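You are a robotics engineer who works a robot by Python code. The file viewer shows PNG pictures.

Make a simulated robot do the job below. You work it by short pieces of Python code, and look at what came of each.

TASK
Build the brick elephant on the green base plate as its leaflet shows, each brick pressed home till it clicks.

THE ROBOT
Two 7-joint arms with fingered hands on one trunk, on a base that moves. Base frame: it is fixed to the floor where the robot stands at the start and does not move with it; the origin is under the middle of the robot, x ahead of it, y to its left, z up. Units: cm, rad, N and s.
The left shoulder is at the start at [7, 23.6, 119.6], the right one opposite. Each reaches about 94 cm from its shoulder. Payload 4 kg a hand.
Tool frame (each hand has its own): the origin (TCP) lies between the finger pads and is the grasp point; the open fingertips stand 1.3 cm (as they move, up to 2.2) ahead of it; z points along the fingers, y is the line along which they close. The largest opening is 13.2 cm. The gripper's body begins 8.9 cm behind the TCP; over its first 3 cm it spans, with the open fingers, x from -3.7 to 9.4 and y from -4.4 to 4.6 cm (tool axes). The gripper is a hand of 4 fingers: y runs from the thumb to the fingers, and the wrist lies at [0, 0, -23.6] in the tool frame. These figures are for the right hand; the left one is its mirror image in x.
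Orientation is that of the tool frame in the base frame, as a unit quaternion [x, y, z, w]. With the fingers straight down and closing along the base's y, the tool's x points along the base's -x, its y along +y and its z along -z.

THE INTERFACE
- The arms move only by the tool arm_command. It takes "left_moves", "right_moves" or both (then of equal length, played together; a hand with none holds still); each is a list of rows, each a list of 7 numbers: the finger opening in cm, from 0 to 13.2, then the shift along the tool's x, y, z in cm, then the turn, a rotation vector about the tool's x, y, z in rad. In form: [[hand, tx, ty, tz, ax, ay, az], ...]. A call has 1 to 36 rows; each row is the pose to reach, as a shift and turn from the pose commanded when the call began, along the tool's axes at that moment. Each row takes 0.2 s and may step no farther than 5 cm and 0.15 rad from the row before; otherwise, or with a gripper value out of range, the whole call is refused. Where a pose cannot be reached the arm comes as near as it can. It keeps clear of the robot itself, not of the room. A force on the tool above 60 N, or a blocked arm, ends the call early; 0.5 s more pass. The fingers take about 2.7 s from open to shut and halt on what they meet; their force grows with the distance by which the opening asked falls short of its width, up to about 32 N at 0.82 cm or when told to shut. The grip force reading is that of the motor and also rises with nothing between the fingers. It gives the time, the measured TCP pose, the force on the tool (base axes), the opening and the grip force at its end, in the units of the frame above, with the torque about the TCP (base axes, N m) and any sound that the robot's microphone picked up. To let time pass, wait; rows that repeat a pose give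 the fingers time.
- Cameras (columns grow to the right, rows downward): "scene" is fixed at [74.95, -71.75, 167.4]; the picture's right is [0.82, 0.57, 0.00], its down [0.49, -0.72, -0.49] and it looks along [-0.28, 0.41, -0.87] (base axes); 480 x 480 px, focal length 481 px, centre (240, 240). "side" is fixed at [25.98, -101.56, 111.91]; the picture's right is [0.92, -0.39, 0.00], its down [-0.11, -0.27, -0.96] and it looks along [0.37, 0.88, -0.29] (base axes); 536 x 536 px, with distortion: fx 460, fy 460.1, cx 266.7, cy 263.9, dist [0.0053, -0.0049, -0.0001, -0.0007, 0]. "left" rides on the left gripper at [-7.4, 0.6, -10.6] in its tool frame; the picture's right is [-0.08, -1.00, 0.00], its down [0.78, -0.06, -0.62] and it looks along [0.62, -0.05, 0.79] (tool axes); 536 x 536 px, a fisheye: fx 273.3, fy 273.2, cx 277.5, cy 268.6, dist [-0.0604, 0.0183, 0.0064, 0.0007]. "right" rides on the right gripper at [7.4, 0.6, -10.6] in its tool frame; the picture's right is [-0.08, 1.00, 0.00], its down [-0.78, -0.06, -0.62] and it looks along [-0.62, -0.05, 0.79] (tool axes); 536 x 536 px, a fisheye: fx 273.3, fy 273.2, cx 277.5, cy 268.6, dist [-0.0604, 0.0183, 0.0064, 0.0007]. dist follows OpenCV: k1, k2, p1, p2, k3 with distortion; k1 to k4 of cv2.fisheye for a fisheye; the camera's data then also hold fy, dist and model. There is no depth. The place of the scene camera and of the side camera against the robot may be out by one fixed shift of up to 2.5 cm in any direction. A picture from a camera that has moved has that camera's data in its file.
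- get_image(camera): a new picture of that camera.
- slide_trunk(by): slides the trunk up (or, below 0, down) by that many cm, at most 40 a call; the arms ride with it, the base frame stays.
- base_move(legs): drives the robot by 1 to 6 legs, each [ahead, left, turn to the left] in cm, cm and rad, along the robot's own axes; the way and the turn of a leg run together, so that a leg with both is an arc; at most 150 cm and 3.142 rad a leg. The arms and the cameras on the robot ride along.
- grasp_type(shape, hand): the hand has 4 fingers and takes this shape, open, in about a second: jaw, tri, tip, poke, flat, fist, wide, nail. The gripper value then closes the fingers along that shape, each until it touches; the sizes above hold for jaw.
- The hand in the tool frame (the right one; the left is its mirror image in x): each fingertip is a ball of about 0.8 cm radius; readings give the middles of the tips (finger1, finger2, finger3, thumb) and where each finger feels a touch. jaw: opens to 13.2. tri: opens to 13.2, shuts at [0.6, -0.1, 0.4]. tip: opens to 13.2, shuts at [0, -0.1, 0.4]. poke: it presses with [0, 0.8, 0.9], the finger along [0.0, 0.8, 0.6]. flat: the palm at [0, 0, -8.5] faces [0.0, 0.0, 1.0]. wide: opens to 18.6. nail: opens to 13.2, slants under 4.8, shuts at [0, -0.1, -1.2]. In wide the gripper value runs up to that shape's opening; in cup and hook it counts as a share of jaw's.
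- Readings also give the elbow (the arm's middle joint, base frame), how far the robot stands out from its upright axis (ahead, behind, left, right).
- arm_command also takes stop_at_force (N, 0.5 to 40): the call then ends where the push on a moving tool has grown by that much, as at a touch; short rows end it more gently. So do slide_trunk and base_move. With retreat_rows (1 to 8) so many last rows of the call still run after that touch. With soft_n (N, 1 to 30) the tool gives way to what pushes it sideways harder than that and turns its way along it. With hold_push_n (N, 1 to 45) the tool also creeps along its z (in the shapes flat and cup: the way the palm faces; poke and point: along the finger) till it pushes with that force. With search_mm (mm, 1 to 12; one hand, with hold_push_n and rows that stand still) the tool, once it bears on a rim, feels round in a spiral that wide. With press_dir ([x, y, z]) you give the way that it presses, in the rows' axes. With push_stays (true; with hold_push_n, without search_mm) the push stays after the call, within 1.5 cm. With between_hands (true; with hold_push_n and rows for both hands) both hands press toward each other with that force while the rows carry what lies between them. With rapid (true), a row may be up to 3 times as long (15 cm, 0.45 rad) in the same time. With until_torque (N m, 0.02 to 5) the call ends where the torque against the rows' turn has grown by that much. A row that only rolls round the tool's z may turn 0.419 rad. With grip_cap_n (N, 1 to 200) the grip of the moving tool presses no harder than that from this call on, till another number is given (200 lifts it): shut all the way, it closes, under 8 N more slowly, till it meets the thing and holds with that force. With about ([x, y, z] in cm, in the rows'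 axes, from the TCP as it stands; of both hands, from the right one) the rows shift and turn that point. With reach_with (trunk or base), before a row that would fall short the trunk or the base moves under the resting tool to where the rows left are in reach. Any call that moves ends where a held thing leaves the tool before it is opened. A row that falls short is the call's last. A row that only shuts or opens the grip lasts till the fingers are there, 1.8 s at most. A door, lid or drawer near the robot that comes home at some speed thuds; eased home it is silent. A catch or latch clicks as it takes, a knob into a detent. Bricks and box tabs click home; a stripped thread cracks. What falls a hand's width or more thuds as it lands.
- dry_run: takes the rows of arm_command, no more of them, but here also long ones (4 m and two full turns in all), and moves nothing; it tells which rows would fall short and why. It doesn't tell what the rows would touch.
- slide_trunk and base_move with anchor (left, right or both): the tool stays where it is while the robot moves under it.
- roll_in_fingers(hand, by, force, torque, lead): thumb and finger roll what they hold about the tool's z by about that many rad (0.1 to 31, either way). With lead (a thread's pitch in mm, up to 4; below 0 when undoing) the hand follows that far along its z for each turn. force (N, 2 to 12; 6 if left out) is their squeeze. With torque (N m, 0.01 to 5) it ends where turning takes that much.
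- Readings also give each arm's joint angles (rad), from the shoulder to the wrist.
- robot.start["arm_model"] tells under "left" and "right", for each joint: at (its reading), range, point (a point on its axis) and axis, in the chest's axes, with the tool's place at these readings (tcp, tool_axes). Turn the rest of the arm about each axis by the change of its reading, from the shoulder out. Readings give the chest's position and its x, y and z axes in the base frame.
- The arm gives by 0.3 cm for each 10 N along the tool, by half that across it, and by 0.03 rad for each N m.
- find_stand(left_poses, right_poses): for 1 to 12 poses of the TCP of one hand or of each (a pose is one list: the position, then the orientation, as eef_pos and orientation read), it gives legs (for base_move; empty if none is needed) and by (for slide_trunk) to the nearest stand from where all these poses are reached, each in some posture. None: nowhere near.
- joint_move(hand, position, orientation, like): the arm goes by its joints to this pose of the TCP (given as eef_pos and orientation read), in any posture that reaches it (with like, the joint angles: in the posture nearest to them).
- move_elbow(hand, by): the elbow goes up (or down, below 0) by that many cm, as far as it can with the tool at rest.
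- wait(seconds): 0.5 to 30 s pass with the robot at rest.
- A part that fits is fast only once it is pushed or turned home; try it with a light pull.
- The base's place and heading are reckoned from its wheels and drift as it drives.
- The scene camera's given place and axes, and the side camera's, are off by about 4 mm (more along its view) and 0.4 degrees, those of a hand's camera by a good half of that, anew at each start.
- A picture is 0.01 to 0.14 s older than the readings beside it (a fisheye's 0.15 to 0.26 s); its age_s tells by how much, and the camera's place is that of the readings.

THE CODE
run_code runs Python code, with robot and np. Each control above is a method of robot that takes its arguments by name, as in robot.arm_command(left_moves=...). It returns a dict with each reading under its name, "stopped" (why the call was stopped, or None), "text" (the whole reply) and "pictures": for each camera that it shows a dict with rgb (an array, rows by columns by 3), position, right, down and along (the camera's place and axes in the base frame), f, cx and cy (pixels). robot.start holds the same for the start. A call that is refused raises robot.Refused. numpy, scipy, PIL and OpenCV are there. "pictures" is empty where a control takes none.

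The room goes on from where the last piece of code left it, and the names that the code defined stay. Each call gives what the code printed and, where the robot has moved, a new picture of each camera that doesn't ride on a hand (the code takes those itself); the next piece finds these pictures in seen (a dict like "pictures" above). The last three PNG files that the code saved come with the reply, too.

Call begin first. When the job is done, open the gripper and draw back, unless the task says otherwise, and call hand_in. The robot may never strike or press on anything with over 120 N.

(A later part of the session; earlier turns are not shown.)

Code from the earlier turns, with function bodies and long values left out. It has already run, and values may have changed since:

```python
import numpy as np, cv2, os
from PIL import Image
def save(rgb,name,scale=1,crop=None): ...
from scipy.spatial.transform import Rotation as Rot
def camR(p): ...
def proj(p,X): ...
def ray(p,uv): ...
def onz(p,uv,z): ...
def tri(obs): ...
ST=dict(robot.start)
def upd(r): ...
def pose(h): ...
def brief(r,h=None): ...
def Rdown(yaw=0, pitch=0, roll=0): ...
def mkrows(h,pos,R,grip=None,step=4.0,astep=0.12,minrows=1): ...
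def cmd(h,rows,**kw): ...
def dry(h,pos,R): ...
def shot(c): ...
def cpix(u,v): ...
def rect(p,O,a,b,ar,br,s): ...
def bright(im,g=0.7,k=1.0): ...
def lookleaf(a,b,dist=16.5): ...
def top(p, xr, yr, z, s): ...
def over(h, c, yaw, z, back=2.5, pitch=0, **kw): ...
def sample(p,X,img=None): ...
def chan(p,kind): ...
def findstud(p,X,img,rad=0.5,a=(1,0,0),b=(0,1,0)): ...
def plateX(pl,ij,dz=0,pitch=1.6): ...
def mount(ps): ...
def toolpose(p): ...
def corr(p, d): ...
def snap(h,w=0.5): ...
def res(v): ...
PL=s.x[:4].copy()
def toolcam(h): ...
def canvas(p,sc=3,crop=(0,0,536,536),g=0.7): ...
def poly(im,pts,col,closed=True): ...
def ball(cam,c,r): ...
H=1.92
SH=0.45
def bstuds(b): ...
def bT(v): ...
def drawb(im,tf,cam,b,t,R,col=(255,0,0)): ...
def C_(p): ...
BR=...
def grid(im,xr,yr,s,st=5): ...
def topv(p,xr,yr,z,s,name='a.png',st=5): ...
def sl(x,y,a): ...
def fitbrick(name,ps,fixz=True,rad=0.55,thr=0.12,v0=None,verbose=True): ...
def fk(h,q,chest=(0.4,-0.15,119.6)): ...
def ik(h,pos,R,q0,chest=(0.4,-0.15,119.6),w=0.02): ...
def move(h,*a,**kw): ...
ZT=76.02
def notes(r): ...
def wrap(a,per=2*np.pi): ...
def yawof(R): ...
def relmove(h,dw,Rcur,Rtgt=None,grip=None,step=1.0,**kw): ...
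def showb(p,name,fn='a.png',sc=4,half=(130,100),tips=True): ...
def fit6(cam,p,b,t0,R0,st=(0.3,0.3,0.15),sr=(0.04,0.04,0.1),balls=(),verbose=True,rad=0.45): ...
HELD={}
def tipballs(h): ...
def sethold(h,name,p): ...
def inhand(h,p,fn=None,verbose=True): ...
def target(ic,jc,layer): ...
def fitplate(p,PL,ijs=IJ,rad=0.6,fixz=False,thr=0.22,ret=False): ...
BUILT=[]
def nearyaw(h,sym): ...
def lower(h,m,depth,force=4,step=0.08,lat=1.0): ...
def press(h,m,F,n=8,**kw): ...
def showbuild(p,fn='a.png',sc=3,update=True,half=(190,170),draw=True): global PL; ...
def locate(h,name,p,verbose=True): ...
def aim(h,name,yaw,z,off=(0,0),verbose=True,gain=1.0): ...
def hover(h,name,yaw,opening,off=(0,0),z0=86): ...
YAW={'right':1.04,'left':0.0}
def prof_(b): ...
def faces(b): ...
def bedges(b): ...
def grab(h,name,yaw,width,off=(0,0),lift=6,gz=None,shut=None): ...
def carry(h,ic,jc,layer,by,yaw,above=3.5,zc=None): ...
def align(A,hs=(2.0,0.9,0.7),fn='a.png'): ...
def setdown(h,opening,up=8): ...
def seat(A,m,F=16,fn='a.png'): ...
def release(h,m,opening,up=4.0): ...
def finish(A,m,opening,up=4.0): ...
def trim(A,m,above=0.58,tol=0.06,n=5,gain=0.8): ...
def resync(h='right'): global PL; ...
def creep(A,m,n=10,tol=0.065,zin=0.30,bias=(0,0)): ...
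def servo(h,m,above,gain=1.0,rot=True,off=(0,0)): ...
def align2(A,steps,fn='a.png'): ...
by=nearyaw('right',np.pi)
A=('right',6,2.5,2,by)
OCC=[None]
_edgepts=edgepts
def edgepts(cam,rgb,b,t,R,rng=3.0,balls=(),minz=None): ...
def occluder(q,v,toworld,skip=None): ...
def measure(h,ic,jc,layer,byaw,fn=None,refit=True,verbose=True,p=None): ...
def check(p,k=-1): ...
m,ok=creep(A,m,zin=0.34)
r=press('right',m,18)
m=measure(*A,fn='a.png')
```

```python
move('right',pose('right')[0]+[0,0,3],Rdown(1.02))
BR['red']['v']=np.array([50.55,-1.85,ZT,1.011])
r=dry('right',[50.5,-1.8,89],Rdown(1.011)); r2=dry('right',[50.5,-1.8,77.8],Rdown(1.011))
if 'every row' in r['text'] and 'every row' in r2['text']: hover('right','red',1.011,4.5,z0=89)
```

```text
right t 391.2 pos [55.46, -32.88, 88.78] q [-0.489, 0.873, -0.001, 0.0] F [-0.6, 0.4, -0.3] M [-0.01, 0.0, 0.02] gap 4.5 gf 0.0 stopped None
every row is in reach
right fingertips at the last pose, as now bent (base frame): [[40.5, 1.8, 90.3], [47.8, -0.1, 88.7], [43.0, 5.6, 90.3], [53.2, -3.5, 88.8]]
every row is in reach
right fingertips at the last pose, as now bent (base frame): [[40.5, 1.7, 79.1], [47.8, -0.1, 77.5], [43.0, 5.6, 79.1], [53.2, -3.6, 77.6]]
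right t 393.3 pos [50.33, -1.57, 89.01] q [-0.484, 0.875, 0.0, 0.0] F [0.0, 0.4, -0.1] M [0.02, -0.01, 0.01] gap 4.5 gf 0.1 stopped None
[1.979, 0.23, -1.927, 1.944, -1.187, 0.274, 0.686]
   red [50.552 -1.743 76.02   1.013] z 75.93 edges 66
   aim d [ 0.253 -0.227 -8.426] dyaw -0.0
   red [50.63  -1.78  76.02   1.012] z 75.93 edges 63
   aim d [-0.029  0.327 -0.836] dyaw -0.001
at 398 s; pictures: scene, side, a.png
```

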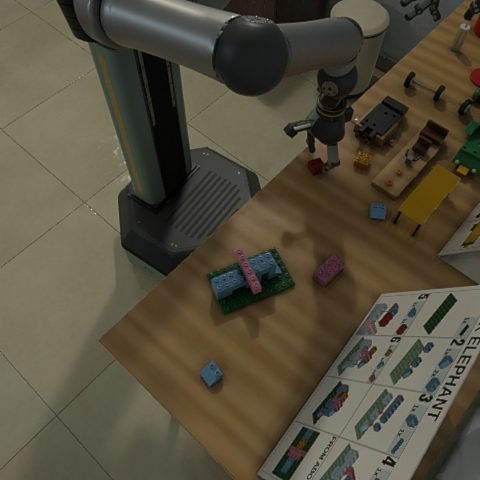

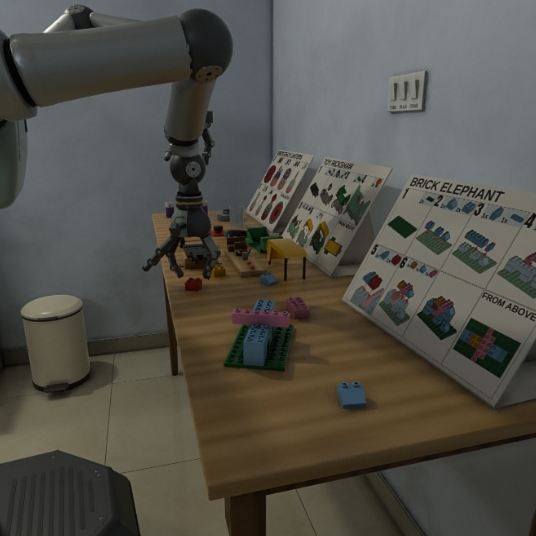

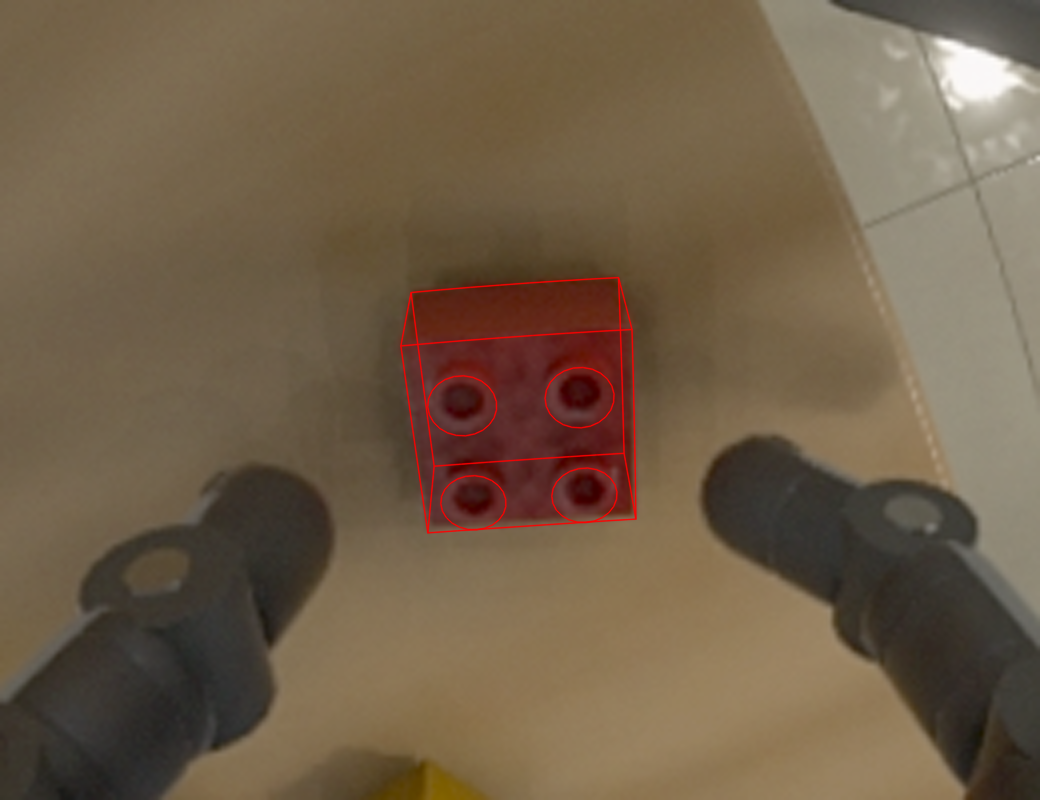

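```python
aim('right','red',1.011,ZT+3.5)
grab('right','red',1.011,3.2,lift=9,gz=1.8)
Image.open('a.png').save('c.png')
carry('right',2.35,2.5,2,0,PL[3])
by=nearyaw('right',np.pi/2); A=('right',2.5,2.5,2,by); print(by)
m=align2(A,[(3.0,(-0.35,0)),(2.5,(-0.3,0)),(1.2,(-0.3,0)),(0.8,(-0.1,0))])
```

```text
red [50.633 -1.725 76.02   1.013] z 75.79 edges 66
   aim d [-0.052 -0.056 -0.399] dyaw 0.001
   red [50.506 -1.844 76.02   1.013] z 75.83 edges 62
   aim d [-0.028  0.033 -0.976] dyaw 0.001
   red [50.578 -1.774 76.02   1.011] z 75.93 edges 63
   aim d [-0.04   0.007 -0.741] dyaw -0.001
  grip point in tool [ 0.043 -0.033  1.894] F [-0.11, 0.35, -0.13]
right t 404.2 pos [50.56, -1.81, 77.74] q [-0.484, 0.875, 0.0, -0.001] F [0.8, 0.2, -0.1] M [-0.03, 0.03, -0.02] gap 2.83 gf 29.1 stopped None
  >> right_touch: [-, [-0.03, 1.59, 0.38], -, [0.03, -1.69, 0.26]]
[[2.31, 7.85, 0.35], [0.05, 2.03, 0.38], [-2.31, 8.02, 0.28], [-0.04, -2.17, 0.21]]
right t 406.6 pos [50.54, -1.64, 86.78] q [-0.484, 0.875, 0.0, -0.001] F [-1.2, 0.4, 0.2] M [-0.01, 0.03, 0.02] gap 2.84 gf 29.0 stopped None
  fit6 t [ 0.013 -0.051  1.817] drot [ 0.031 -0.004  0.004] studs 4 edges 47 rms 0.57 sd [0.018 0.006 0.032 0.007 0.006 0.005]
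  in hand: up axis in tool [ 0.005  0.029 -1.   ] x axis [-1.    -0.004 -0.005]
right t 410.6 pos [52.13, -38.07, 87.02] q [-0.488, 0.873, 0.001, 0.0] F [0.5, 1.4, 0.0] M [-0.01, 0.03, -0.03] gap 2.83 gf 28.5 stopped None
  >> right_touch: [-, [0.03, 1.51, 0.38], -, [0.01, -1.64, 0.28]]
[2.18, 1.1, -2.307, 1.974, -1.302, 0.169, -0.22]
-0.0
  err(i,j,z) [-0.46  -0.095  4.759] rot [-0.025 -0.005 -0.003] | plate [-0.124 -0.039  0.017 -0.   ] 14 0.07 | in hand [ 0.019 -0.059  1.822] F [0.24, 0.15, 0.01]
  err(i,j,z) [-0.282  0.085  3.04 ] rot [-0.005  0.001 -0.003] | plate [ 0.017 -0.028  0.083  0.003] 15 0.07 | in hand [ 0.038 -0.059  1.812] F [-0.09, 0.18, 0.07]
  err(i,j,z) [-0.202  0.046  2.511] rot [ 0.005 -0.001  0.005] | plate [ 0.058 -0.041  0.061 -0.   ] 14 0.07 | in hand [ 0.042 -0.059  1.811] F [0.28, -0.33, -0.23]
  err(i,j,z) [-0.47 -0.02  1.24] rot [-0.     0.003 -0.001] | plate [-0.121 -0.088 -0.016 -0.001] 11 0.09 | in hand [ 0.053 -0.046  1.792] F [0.04, 0.28, -0.31]
  err(i,j,z) [-0.03  -0.044  0.721] rot [ 0.002  0.005 -0.001] | plate [ 0.039 -0.039 -0.039  0.001] 11 0.07 | in hand [ 0.065 -0.046  1.784] F [-0.15, -0.04, -0.08]
at 417 s; pictures: scene, side, c.png, a.png
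```

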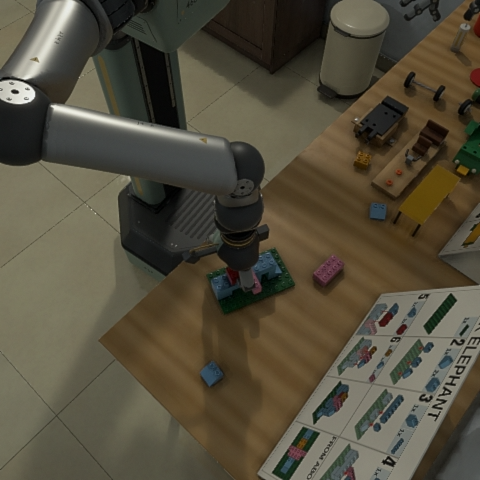

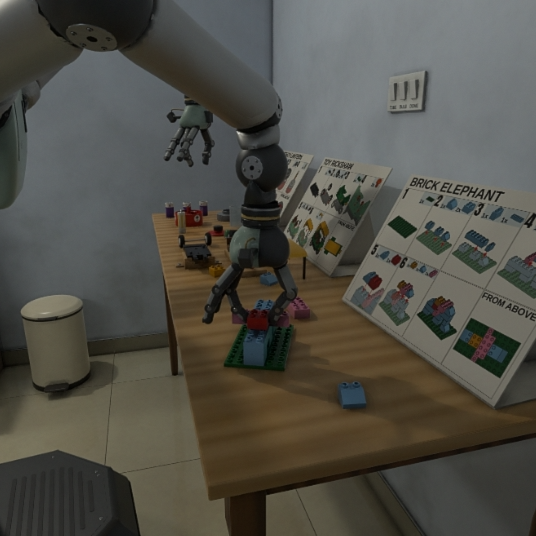

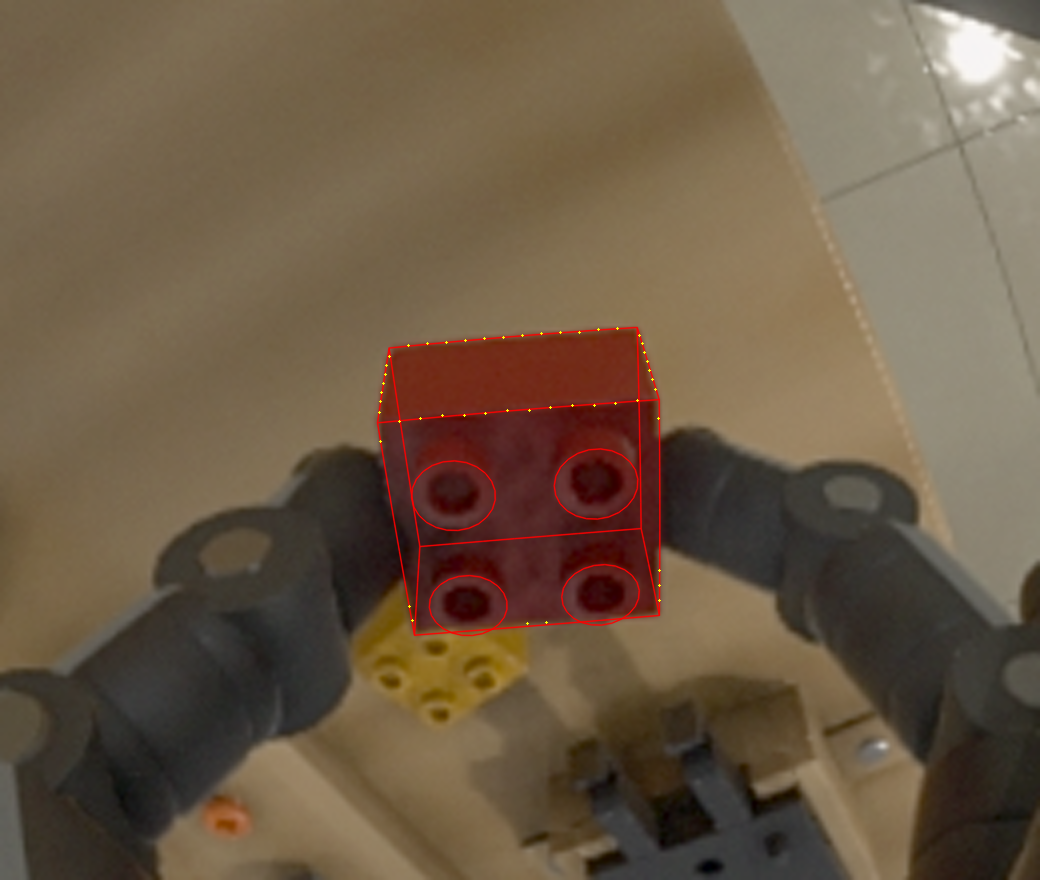

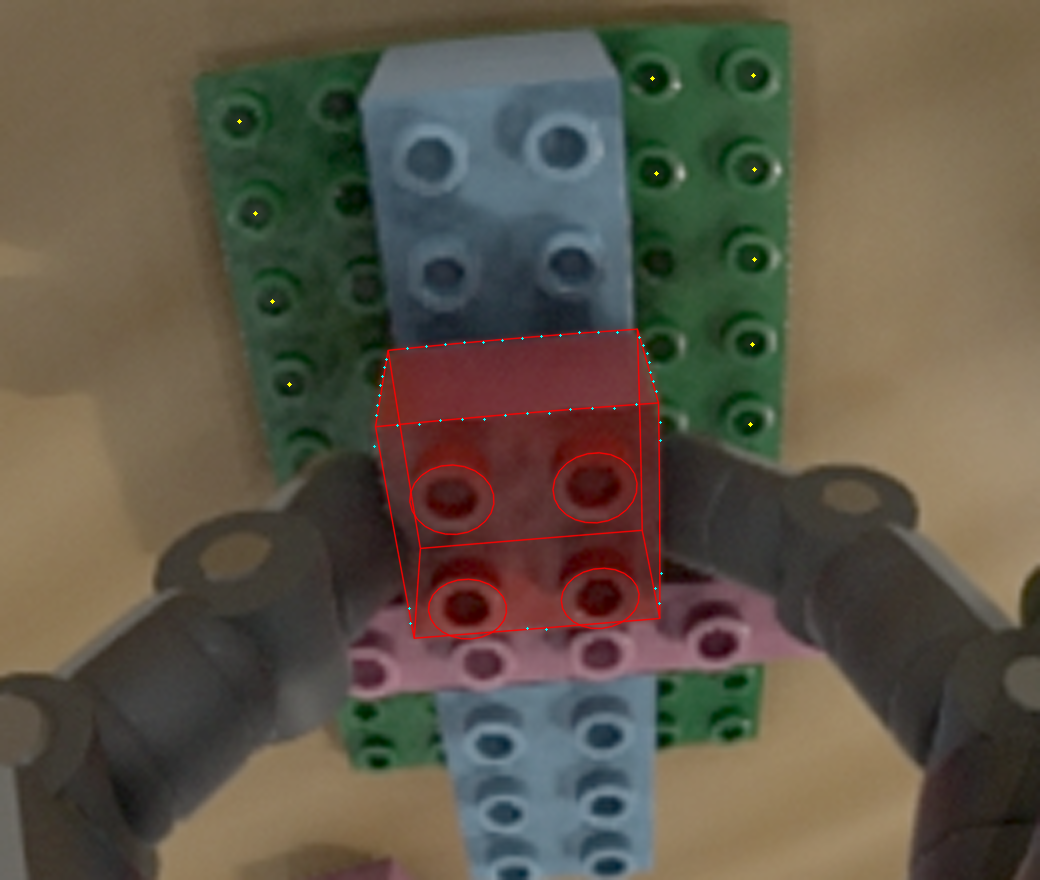

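```python
m,ok=creep(A,m,zin=0.34); print(ok)
if ok:
    r=press('right',m,18); m=measure(*A,fn='a.png')
    if 'click' in str(r.get('heard')): finish(A,m,4.5)
```

```text
err(i,j,z) [-0.06  -0.015  0.536] rot [ 0.001  0.003 -0.001] | plate [ 0.064 -0.101  0.074 -0.001] 11 0.08 | in hand [ 0.064 -0.049  1.768] F [0.09, 0.25, -0.23]
  err(i,j,z) [ 0.036 -0.039  0.383] rot [ 0.001  0.004 -0.001] | plate [-0.001 -0.089  0.178 -0.001] 11 0.08 | in hand [ 0.067 -0.049  1.76 ] F [0.16, 0.18, 0.07]
  err(i,j,z) [ 0.038 -0.012  0.318] rot [0.003 0.002 0.006] | plate [ 0.068 -0.159  0.073 -0.003] 11 0.1 | in hand [ 0.063 -0.042  1.76 ] F [0.19, 0.06, 0.32]
True
right t 421.7 pos [52.56, -37.61, 82.06] q [-0.489, 0.872, 0.01, -0.006] F [-1.4, -2.3, 16.4] M [-0.02, 0.01, 0.0] gap 2.93 gf 31.8 stopped None
  >> right_touch: [-, [0.01, 1.63, 0.42], -, [-0.04, -1.56, 0.21]]
  >> heard: click
  mean F [-1.41, -1.88, 14.07]
  err(i,j,z) [ 0.003 -0.028 -0.057] rot [-0.003  0.018 -0.   ] | plate [-0.078 -0.011  0.18  -0.   ] 9 0.08 | in hand [ 0.127 -0.006  1.611] F [-1.06, -2.38, 16.91]
  eased F [-0.7, -1.5, 8.2]
  eased F [0.3, 0.3, 2.2]
  open F [-0.3, 0.0, -0.1] 4.51
right t 426.7 pos [52.53, -37.51, 85.88] q [-0.488, 0.873, 0.011, -0.007] F [-0.4, -1.6, -0.1] M [0.01, -0.03, -0.01] gap 4.51 gf 0.1 stopped None
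  plate [ 54.059 -34.852  77.167   1.021] [-0.012  0.016  0.176 -0.003] 15 0.07
  check red [-0.072 -0.032  0.005] [-0.006  0.025 -0.002]
at 427 s; pictures: scene, side, a.png, b.png
```

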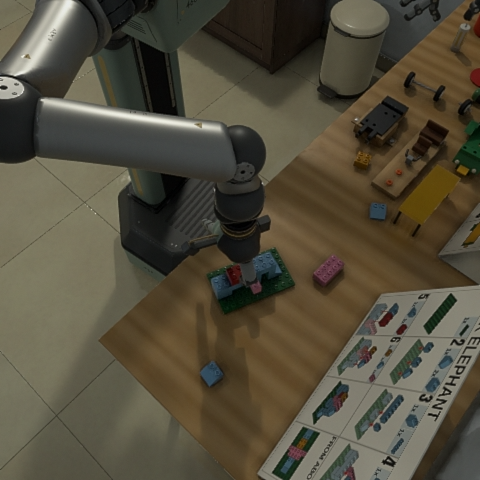

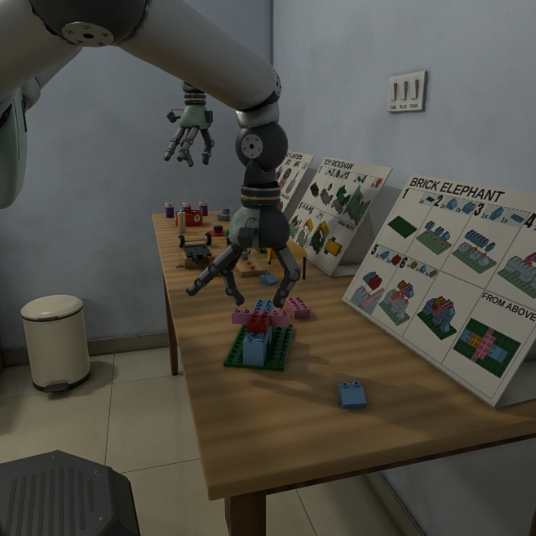

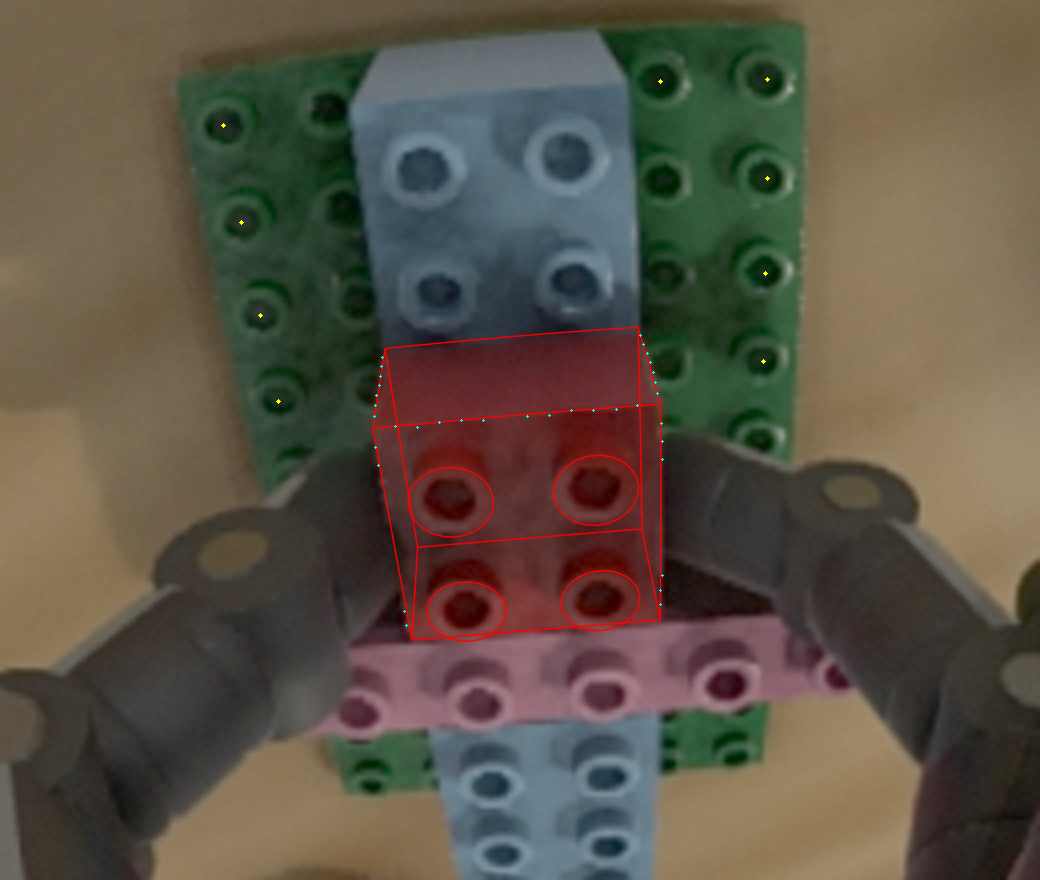

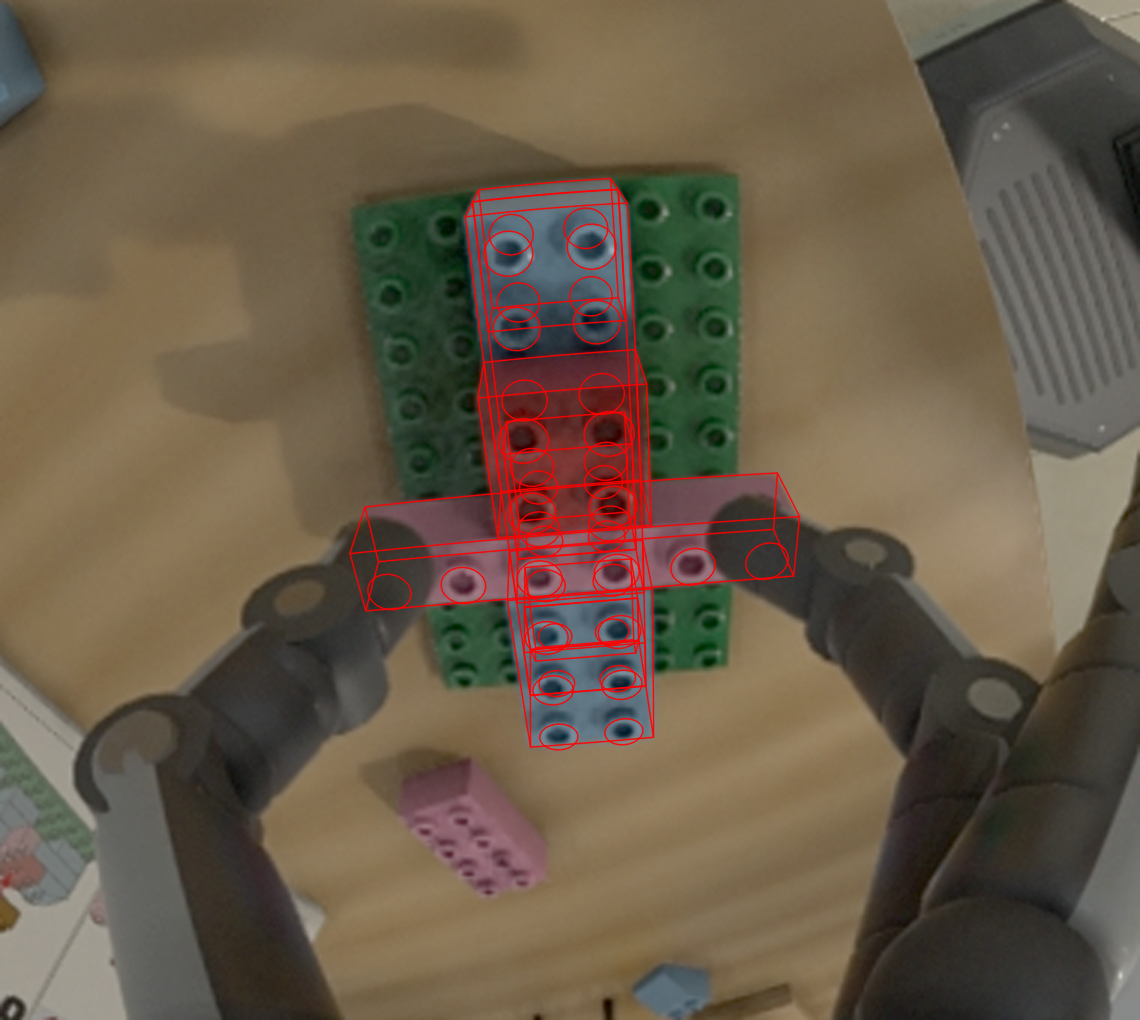

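```python
move('right',pose('right')[0]+[0,0,3],Rdown(1.02))
BR['s1']['v']=np.array([59.05,-55.1,ZT,-1.843])
r=dry('right',[59.1,-55,89],Rdown(1.3)); r2=dry('right',[59.1,-55,77.8],Rdown(1.3))
if 'every row' in r['text'] and 'every row' in r2['text']: hover('right','s1',1.30,4.5,(-0.35,0),z0=89)
```

```text
right t 428.0 pos [52.48, -37.6, 88.91] q [-0.489, 0.872, 0.003, -0.003] F [0.1, 0.1, 0.8] M [0.0, 0.01, 0.01] gap 4.51 gf 0.1 stopped None
every row is in reach
right fingertips at the last pose, as now bent (base frame): [[48.5, -54.5, 90.2], [56.1, -54.1, 88.5], [49.9, -50.1, 90.0], [62.2, -55.8, 88.8]]
every row is in reach
right fingertips at the last pose, as now bent (base frame): [[48.6, -54.5, 79.0], [56.2, -54.2, 77.3], [50.0, -50.1, 78.8], [62.2, -55.8, 77.6]]
right t 429.4 pos [59.16, -54.94, 89.12] q [-0.606, 0.796, 0.0, 0.001] F [0.8, 0.4, -0.3] M [-0.03, 0.02, 0.01] gap 4.51 gf 0.0 stopped None
[2.147, 1.052, -2.382, 1.316, -1.344, 0.339, -1.11]
   s1 [ 59.13  -55.165  76.02   -1.868] z 75.98 edges 66
   aim d [-0.199  0.025 -8.313] dyaw -0.027
   s1 [ 59.011 -55.198  76.02   -1.867] z 75.95 edges 66
   aim d [ 0.018 -0.213 -0.745] dyaw 0.001
at 433 s; pictures: scene, side, a.png
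```

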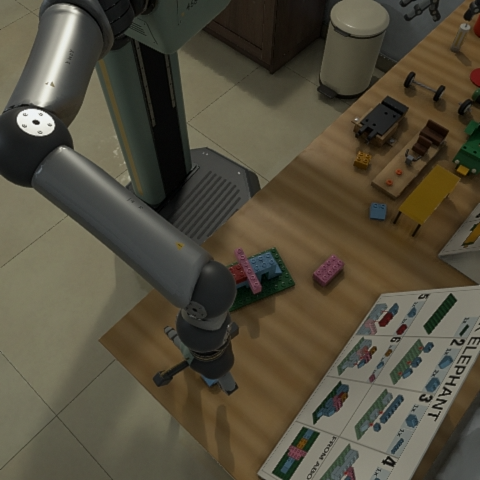

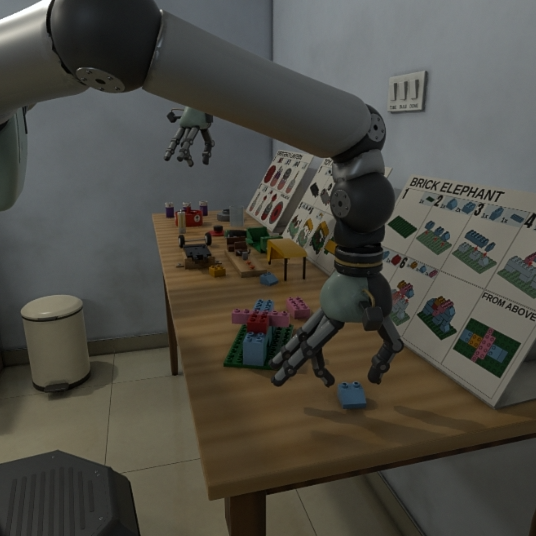

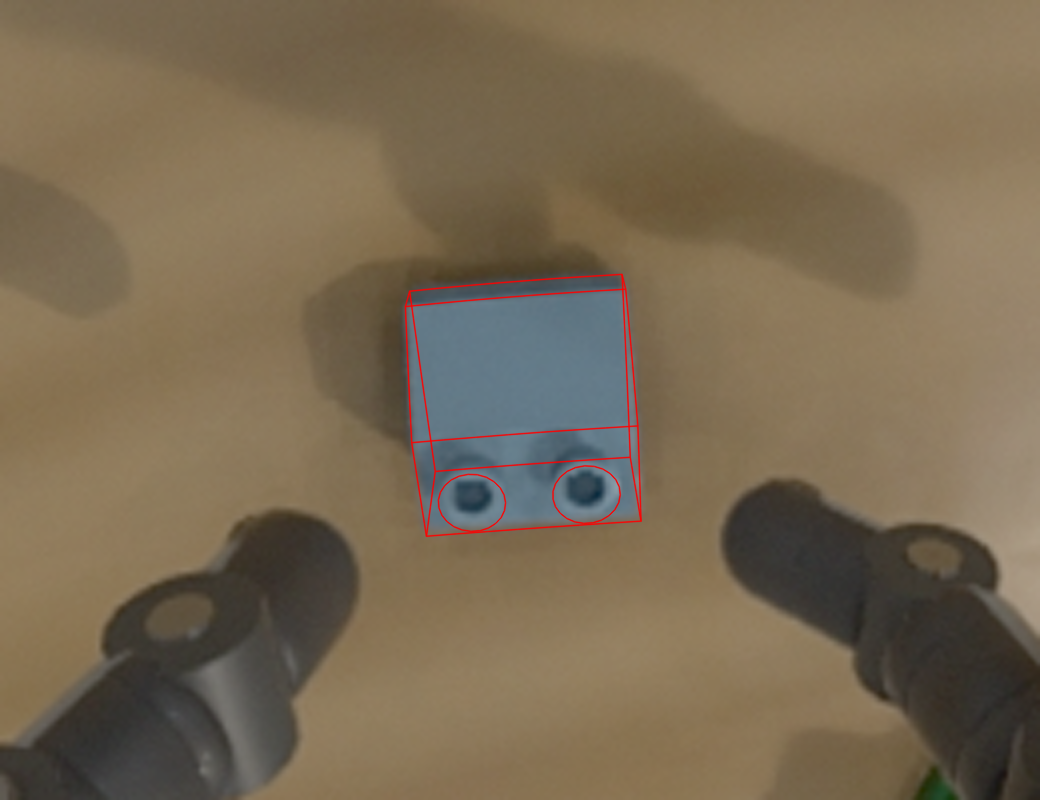

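```python
aim('right','s1',1.28,ZT+3.5,(-0.3,0))
grab('right','s1',1.28,3.2,(-0.3,0),lift=9,gz=1.7)
Image.open('a.png').save('c.png')
carry('right',0.3,2.5,2,0,PL[3])
by=nearyaw('right',np.pi); A=('right',0.5,2.5,2,by); print(by)
assert abs(abs(by)-np.pi)<0.01
m=align2(A,[(3.0,(-0.35,0)),(2.5,(-0.3,0)),(1.2,(-0.3,0)),(0.8,(-0.1,0))])
```

```text
s1 [ 58.974 -55.281  76.02   -1.863] z 75.94 edges 63
   aim d [ 0.009  0.02  -0.391] dyaw 0.004
   s1 [ 58.986 -55.277  76.02   -1.864] z 76.0 edges 64
   aim d [-0.048  0.041 -0.94 ] dyaw -0.007
   s1 [ 58.945 -55.192  76.02   -1.867] z 75.95 edges 64
   aim d [ 0.06  -0.076 -0.944] dyaw -0.001
  grip point in tool [-0.024 -0.177  1.668] F [0.1, -0.08, 0.0]
right t 439.4 pos [58.88, -54.97, 77.66] q [-0.595, 0.804, -0.001, 0.0] F [-0.3, 0.3, 0.2] M [0.02, -0.03, 0.01] gap 2.78 gf 25.7 stopped None
  >> right_touch: [-, [-0.03, 1.63, 0.44], -, [-0.11, -1.56, 0.29]]
[[2.32, 8.29, 0.14], [-0.02, 2.01, 0.57], [-2.34, 8.78, -0.13], [-0.08, -2.18, 0.31]]
right t 441.6 pos [59.01, -55.09, 86.77] q [-0.595, 0.804, -0.002, 0.0] F [-0.6, -1.1, 0.0] M [-0.01, 0.02, -0.01] gap 2.78 gf 25.9 stopped None
  fit6 t [ 0.187 -0.043  1.739] drot [0.029 0.009 0.009] studs 2 edges 43 rms 0.59 sd [0.023 0.007 0.036 0.018 0.014 0.011]
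  in hand: up axis in tool [-0.009  0.029 -1.   ] x axis [ 1.     0.009 -0.008]
right t 443.7 pos [50.94, -40.4, 87.01] q [-0.487, 0.873, 0.0, 0.0] F [0.5, 0.0, 0.0] M [0.0, -0.02, -0.01] gap 2.78 gf 26.0 stopped None
  >> right_touch: [-, [0.05, 1.6, 0.45], -, [-0.02, -1.64, 0.32]]
[2.079, 1.218, -2.14, 1.976, -1.421, 0.119, -0.297]
-3.141592653589793
  err(i,j,z) [-0.194 -0.203  4.89 ] rot [-0.03   0.005 -0.013] | plate [-0.077 -0.048  0.134  0.001] 13 0.11 | in hand [ 0.213 -0.048  1.714] F [-0.02, -0.18, -0.14]
  err(i,j,z) [-0.285  0.094  3.039] rot [-0.009 -0.003  0.   ] | plate [-0.033 -0.03   0.064 -0.   ] 9 0.05 | in hand [ 0.225 -0.047  1.684] F [-0.24, 0.02, 0.04]
  err(i,j,z) [-0.402  0.092  2.632] rot [ 0.002 -0.002  0.003] | plate [-0.047  0.162  0.128 -0.002] 8 0.09 | in hand [ 0.23  -0.045  1.662] F [0.18, 0.28, -0.02]
  err(i,j,z) [-0.248 -0.031  1.089] rot [ 0.003 -0.002  0.   ] | plate [-0.027 -0.098  0.178 -0.002] 8 0.08 | in hand [ 0.236 -0.045  1.654] F [-0.15, 0.29, 0.07]
  err(i,j,z) [-0.087  0.007  0.815] rot [ 0.    -0.002 -0.001] | plate [-0.059 -0.041  0.07   0.   ] 8 0.12 | in hand [ 0.239 -0.048  1.648] F [0.0, 0.2, 0.29]
at 450 s; pictures: scene, side, c.png, a.png
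```

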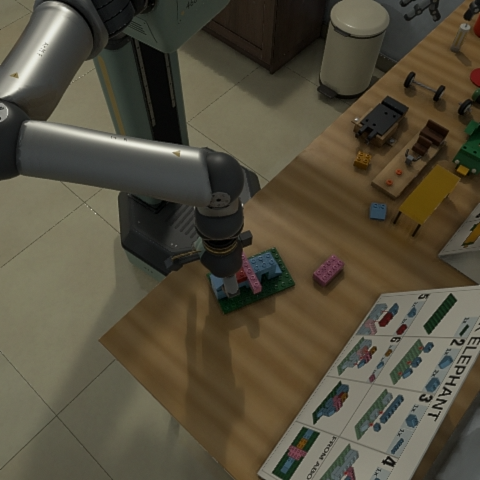

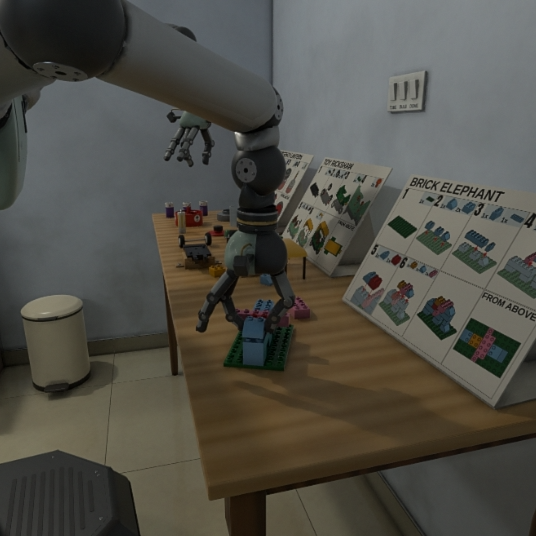

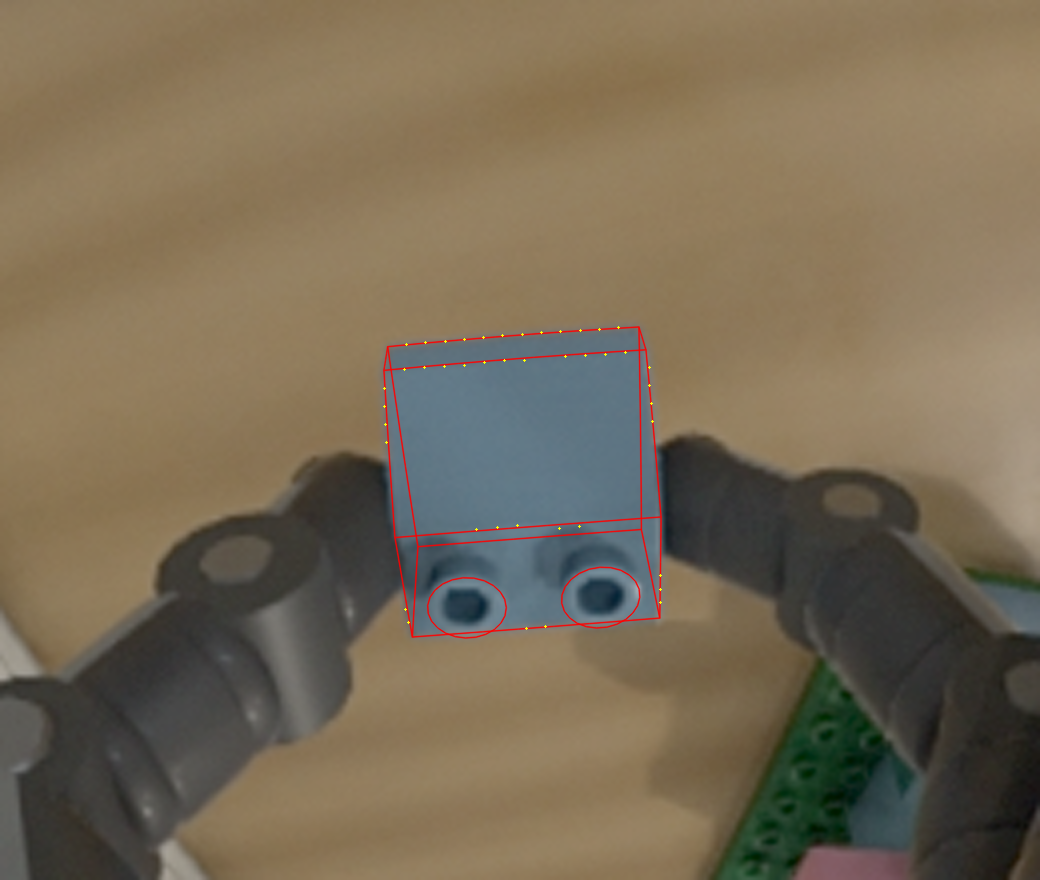

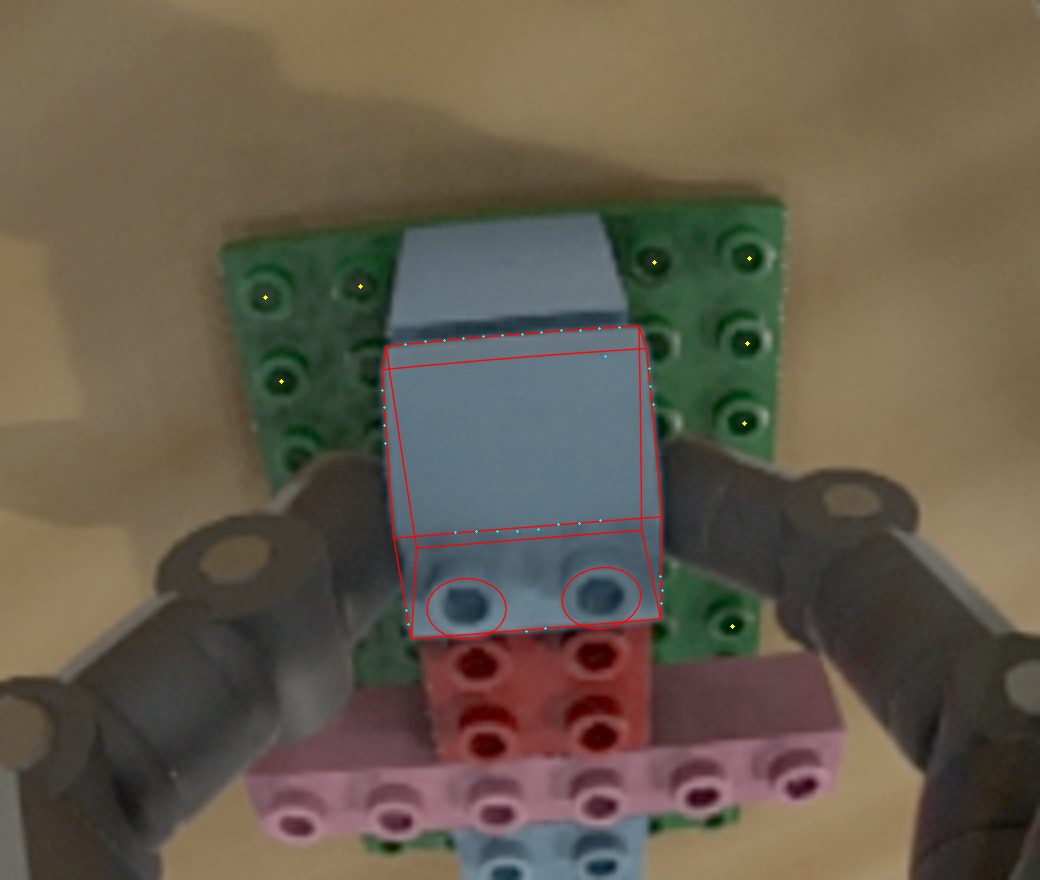

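```python
r=cmd('right',[[1.5,0,0,0,0,0,0]]*2); brief(r,'right')
m=measure(*A)
m,ok=creep(A,m,zin=0.34); print(ok)
if ok:
    r=press('right',m,20); m=measure(*A,fn='a.png')
    if 'click' in str(r.get('heard')): finish(A,m,4.5)
```

```text
right t 450.2 pos [50.71, -40.26, 82.94] q [-0.491, 0.871, 0.016, -0.007] F [1.0, 1.3, -0.6] M [0.02, 0.0, 0.02] gap 2.78 gf 31.9 stopped None
  err(i,j,z) [-0.08   0.015  0.835] rot [-0.001 -0.003  0.001] | plate [-0.061 -0.046  0.077 -0.   ] 8 0.11 | in hand [ 0.239 -0.036  1.632] F [0.48, -0.19, 0.04]
  err(i,j,z) [-0.091  0.014  0.858] rot [-0.002 -0.003  0.002] | plate [-0.057 -0.045  0.067 -0.001] 8 0.11 | in hand [ 0.245 -0.037  1.618] F [0.02, 0.1, -0.54]
  err(i,j,z) [-0.012 -0.018  0.838] rot [-0.001 -0.006  0.003] | plate [-0.044  0.008  0.115 -0.002] 8 0.05 | in hand [ 0.247 -0.035  1.622] F [0.0, -0.08, -0.27]
  err(i,j,z) [0.064 0.056 0.737] rot [-0.003 -0.002  0.001] | plate [-0.053 -0.118  0.117 -0.   ] 8 0.1 | in hand [ 0.256 -0.037  1.612] F [-0.23, 0.18, -0.19]
  err(i,j,z) [-0.004 -0.008  0.633] rot [-0.004 -0.004 -0.   ] | plate [-0.062 -0.058  0.107 -0.   ] 8 0.07 | in hand [ 0.241 -0.038  1.624] F [-0.11, -0.16, -0.25]
  err(i,j,z) [ 0.059 -0.028  0.434] rot [-0.005 -0.006  0.001] | plate [-0.002 -0.04  -0.03  -0.   ] 8 0.06 | in hand [ 0.24  -0.04   1.626] F [-0.3, 0.25, -0.02]
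  err(i,j,z) [ 0.059 -0.038  0.308] rot [-0.005 -0.009 -0.003] | plate [-0.035 -0.069  0.042 -0.002] 8 0.1 | in hand [ 0.218 -0.038  1.636] F [0.8, 0.05, 1.33]
True
right t 457.9 pos [50.89, -40.15, 81.91] q [-0.491, 0.871, 0.014, -0.005] F [-0.8, -2.1, 19.2] M [0.01, 0.05, -0.02] gap 2.92 gf 32.1 stopped None
  >> right_touch: [-, [-0.1, 1.53, 0.44], -, [-0.09, -1.44, 0.16]]
  >> heard: click
  mean F [-1.14, -1.68, 14.43]
  err(i,j,z) [ 0.122 -0.041 -0.125] rot [-0.012 -0.006 -0.003] | plate [-0.095 -0.084  0.075 -0.002] 7 0.07 | in hand [0.198 0.036 1.552] F [-2.22, -2.77, 18.7]
  eased F [0.2, -0.3, 9.0]
  eased F [0.6, 0.3, 2.1]
  open F [-0.7, -0.4, -0.3] 4.49
right t 463.0 pos [51.0, -40.15, 85.8] q [-0.491, 0.871, 0.016, -0.006] F [-0.2, -1.0, -0.4] M [-0.01, -0.01, 0.0] gap 4.43 gf 0.0 stopped None
  plate [ 53.943 -34.82   77.082   1.02 ] [-0.116  0.032  0.091 -0.001] 10 0.09
  check s1 [ 0.024 -0.053 -0.014] [-0.016  0.028 -0.005]
at 463 s; pictures: scene, side, a.png, b.png
```

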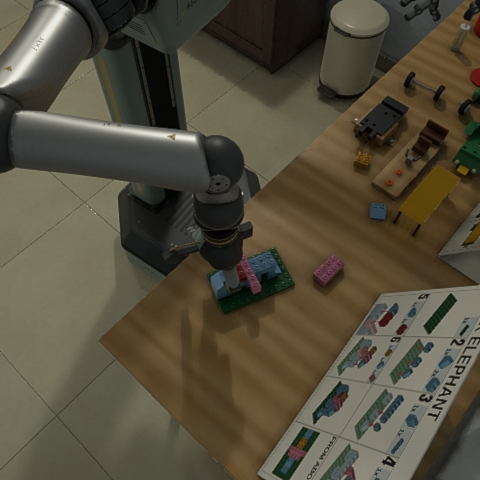

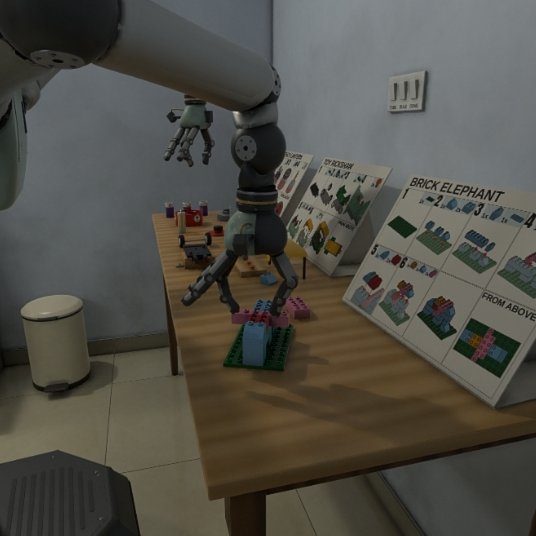

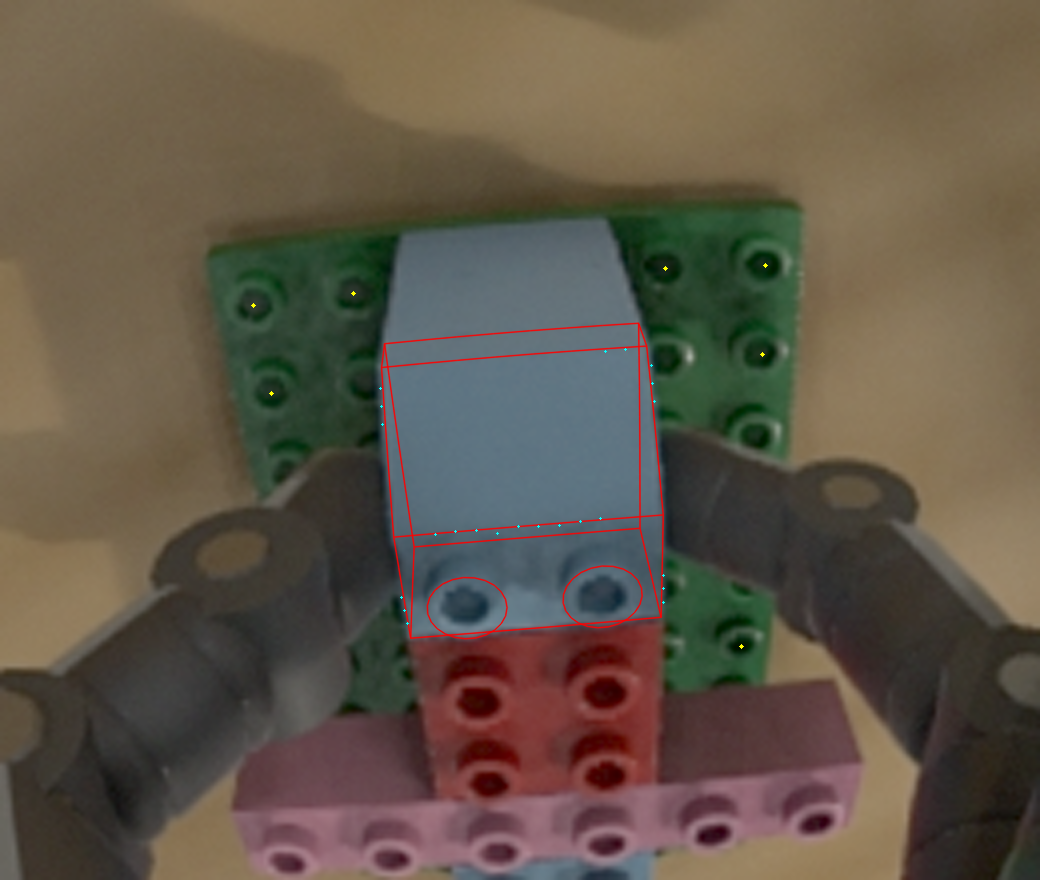

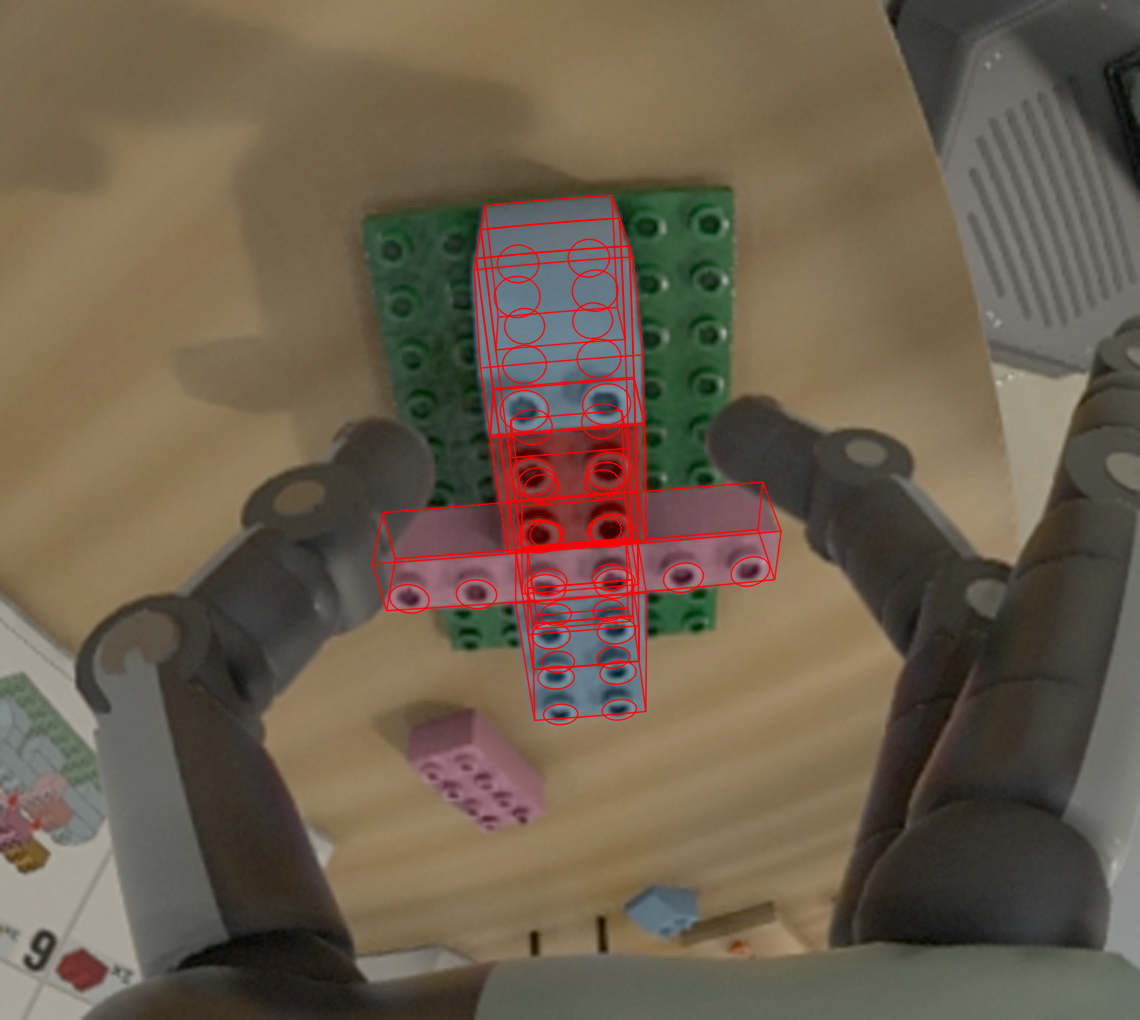

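```python
move('right',pose('right')[0]+[0,0,4],Rdown(1.02))
BR['s3']['v']=np.array([68.3,-5.1,ZT,-1.114])
move('right',[58,-22,91],Rdown(2.3)); move('right',[64,-10,91],Rdown(3.3)); YAW['right']=3.3
r=dry('right',[68.3,-5.1,90],Rdown(3.598)); r2=dry('right',[68.3,-5.1,77.4],Rdown(3.598))
pr1=snap('right')
if 'every row' in r['text'] and 'every row' in r2['text']:
    move('right',[68.3,-5.1,88],Rdown(3.598)); YAW['right']=3.598; print(ST['right_joint angles'])
pr2=snap('right'); save(bright(pr1['rgb']),'a.png',2); save(bright(pr2['rgb']),'b.png',2)
```

```text
right t 464.8 pos [50.86, -40.09, 89.79] q [-0.488, 0.873, -0.001, -0.001] F [-0.6, 0.4, 0.2] M [0.0, 0.0, 0.0] gap 4.43 gf 0.0 stopped None
right t 467.5 pos [57.86, -22.01, 91.17] q [0.913, -0.407, 0.002, 0.001] F [0.7, 0.1, 0.0] M [0.0, -0.03, 0.01] gap 4.43 gf 0.0 stopped None
right t 470.5 pos [64.11, -9.86, 90.84] q [0.997, 0.081, -0.002, 0.001] F [0.4, 0.3, -0.5] M [0.0, 0.0, 0.0] gap 4.43 gf 0.1 stopped None
every row is in reach
right fingertips at the last pose, as now bent (base frame): [[74.6, -13.1, 90.8], [69.7, -8.1, 89.4], [70.7, -15.5, 91.1], [66.9, -2.3, 89.6]]
every row is in reach
right fingertips at the last pose, as now bent (base frame): [[74.7, -13.1, 78.2], [69.7, -8.0, 76.8], [70.7, -15.4, 78.5], [66.9, -2.3, 77.0]]
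right t 472.2 pos [68.65, -5.34, 87.94] q [0.974, 0.225, 0.0, -0.003] F [0.8, -0.2, 0.2] M [-0.02, 0.01, -0.02] gap 4.43 gf 0.2 stopped None
[1.965, 0.059, -2.257, 1.248, -1.045, 0.574, -2.386]
at 473 s; pictures: scene, side, a.png, b.png
```

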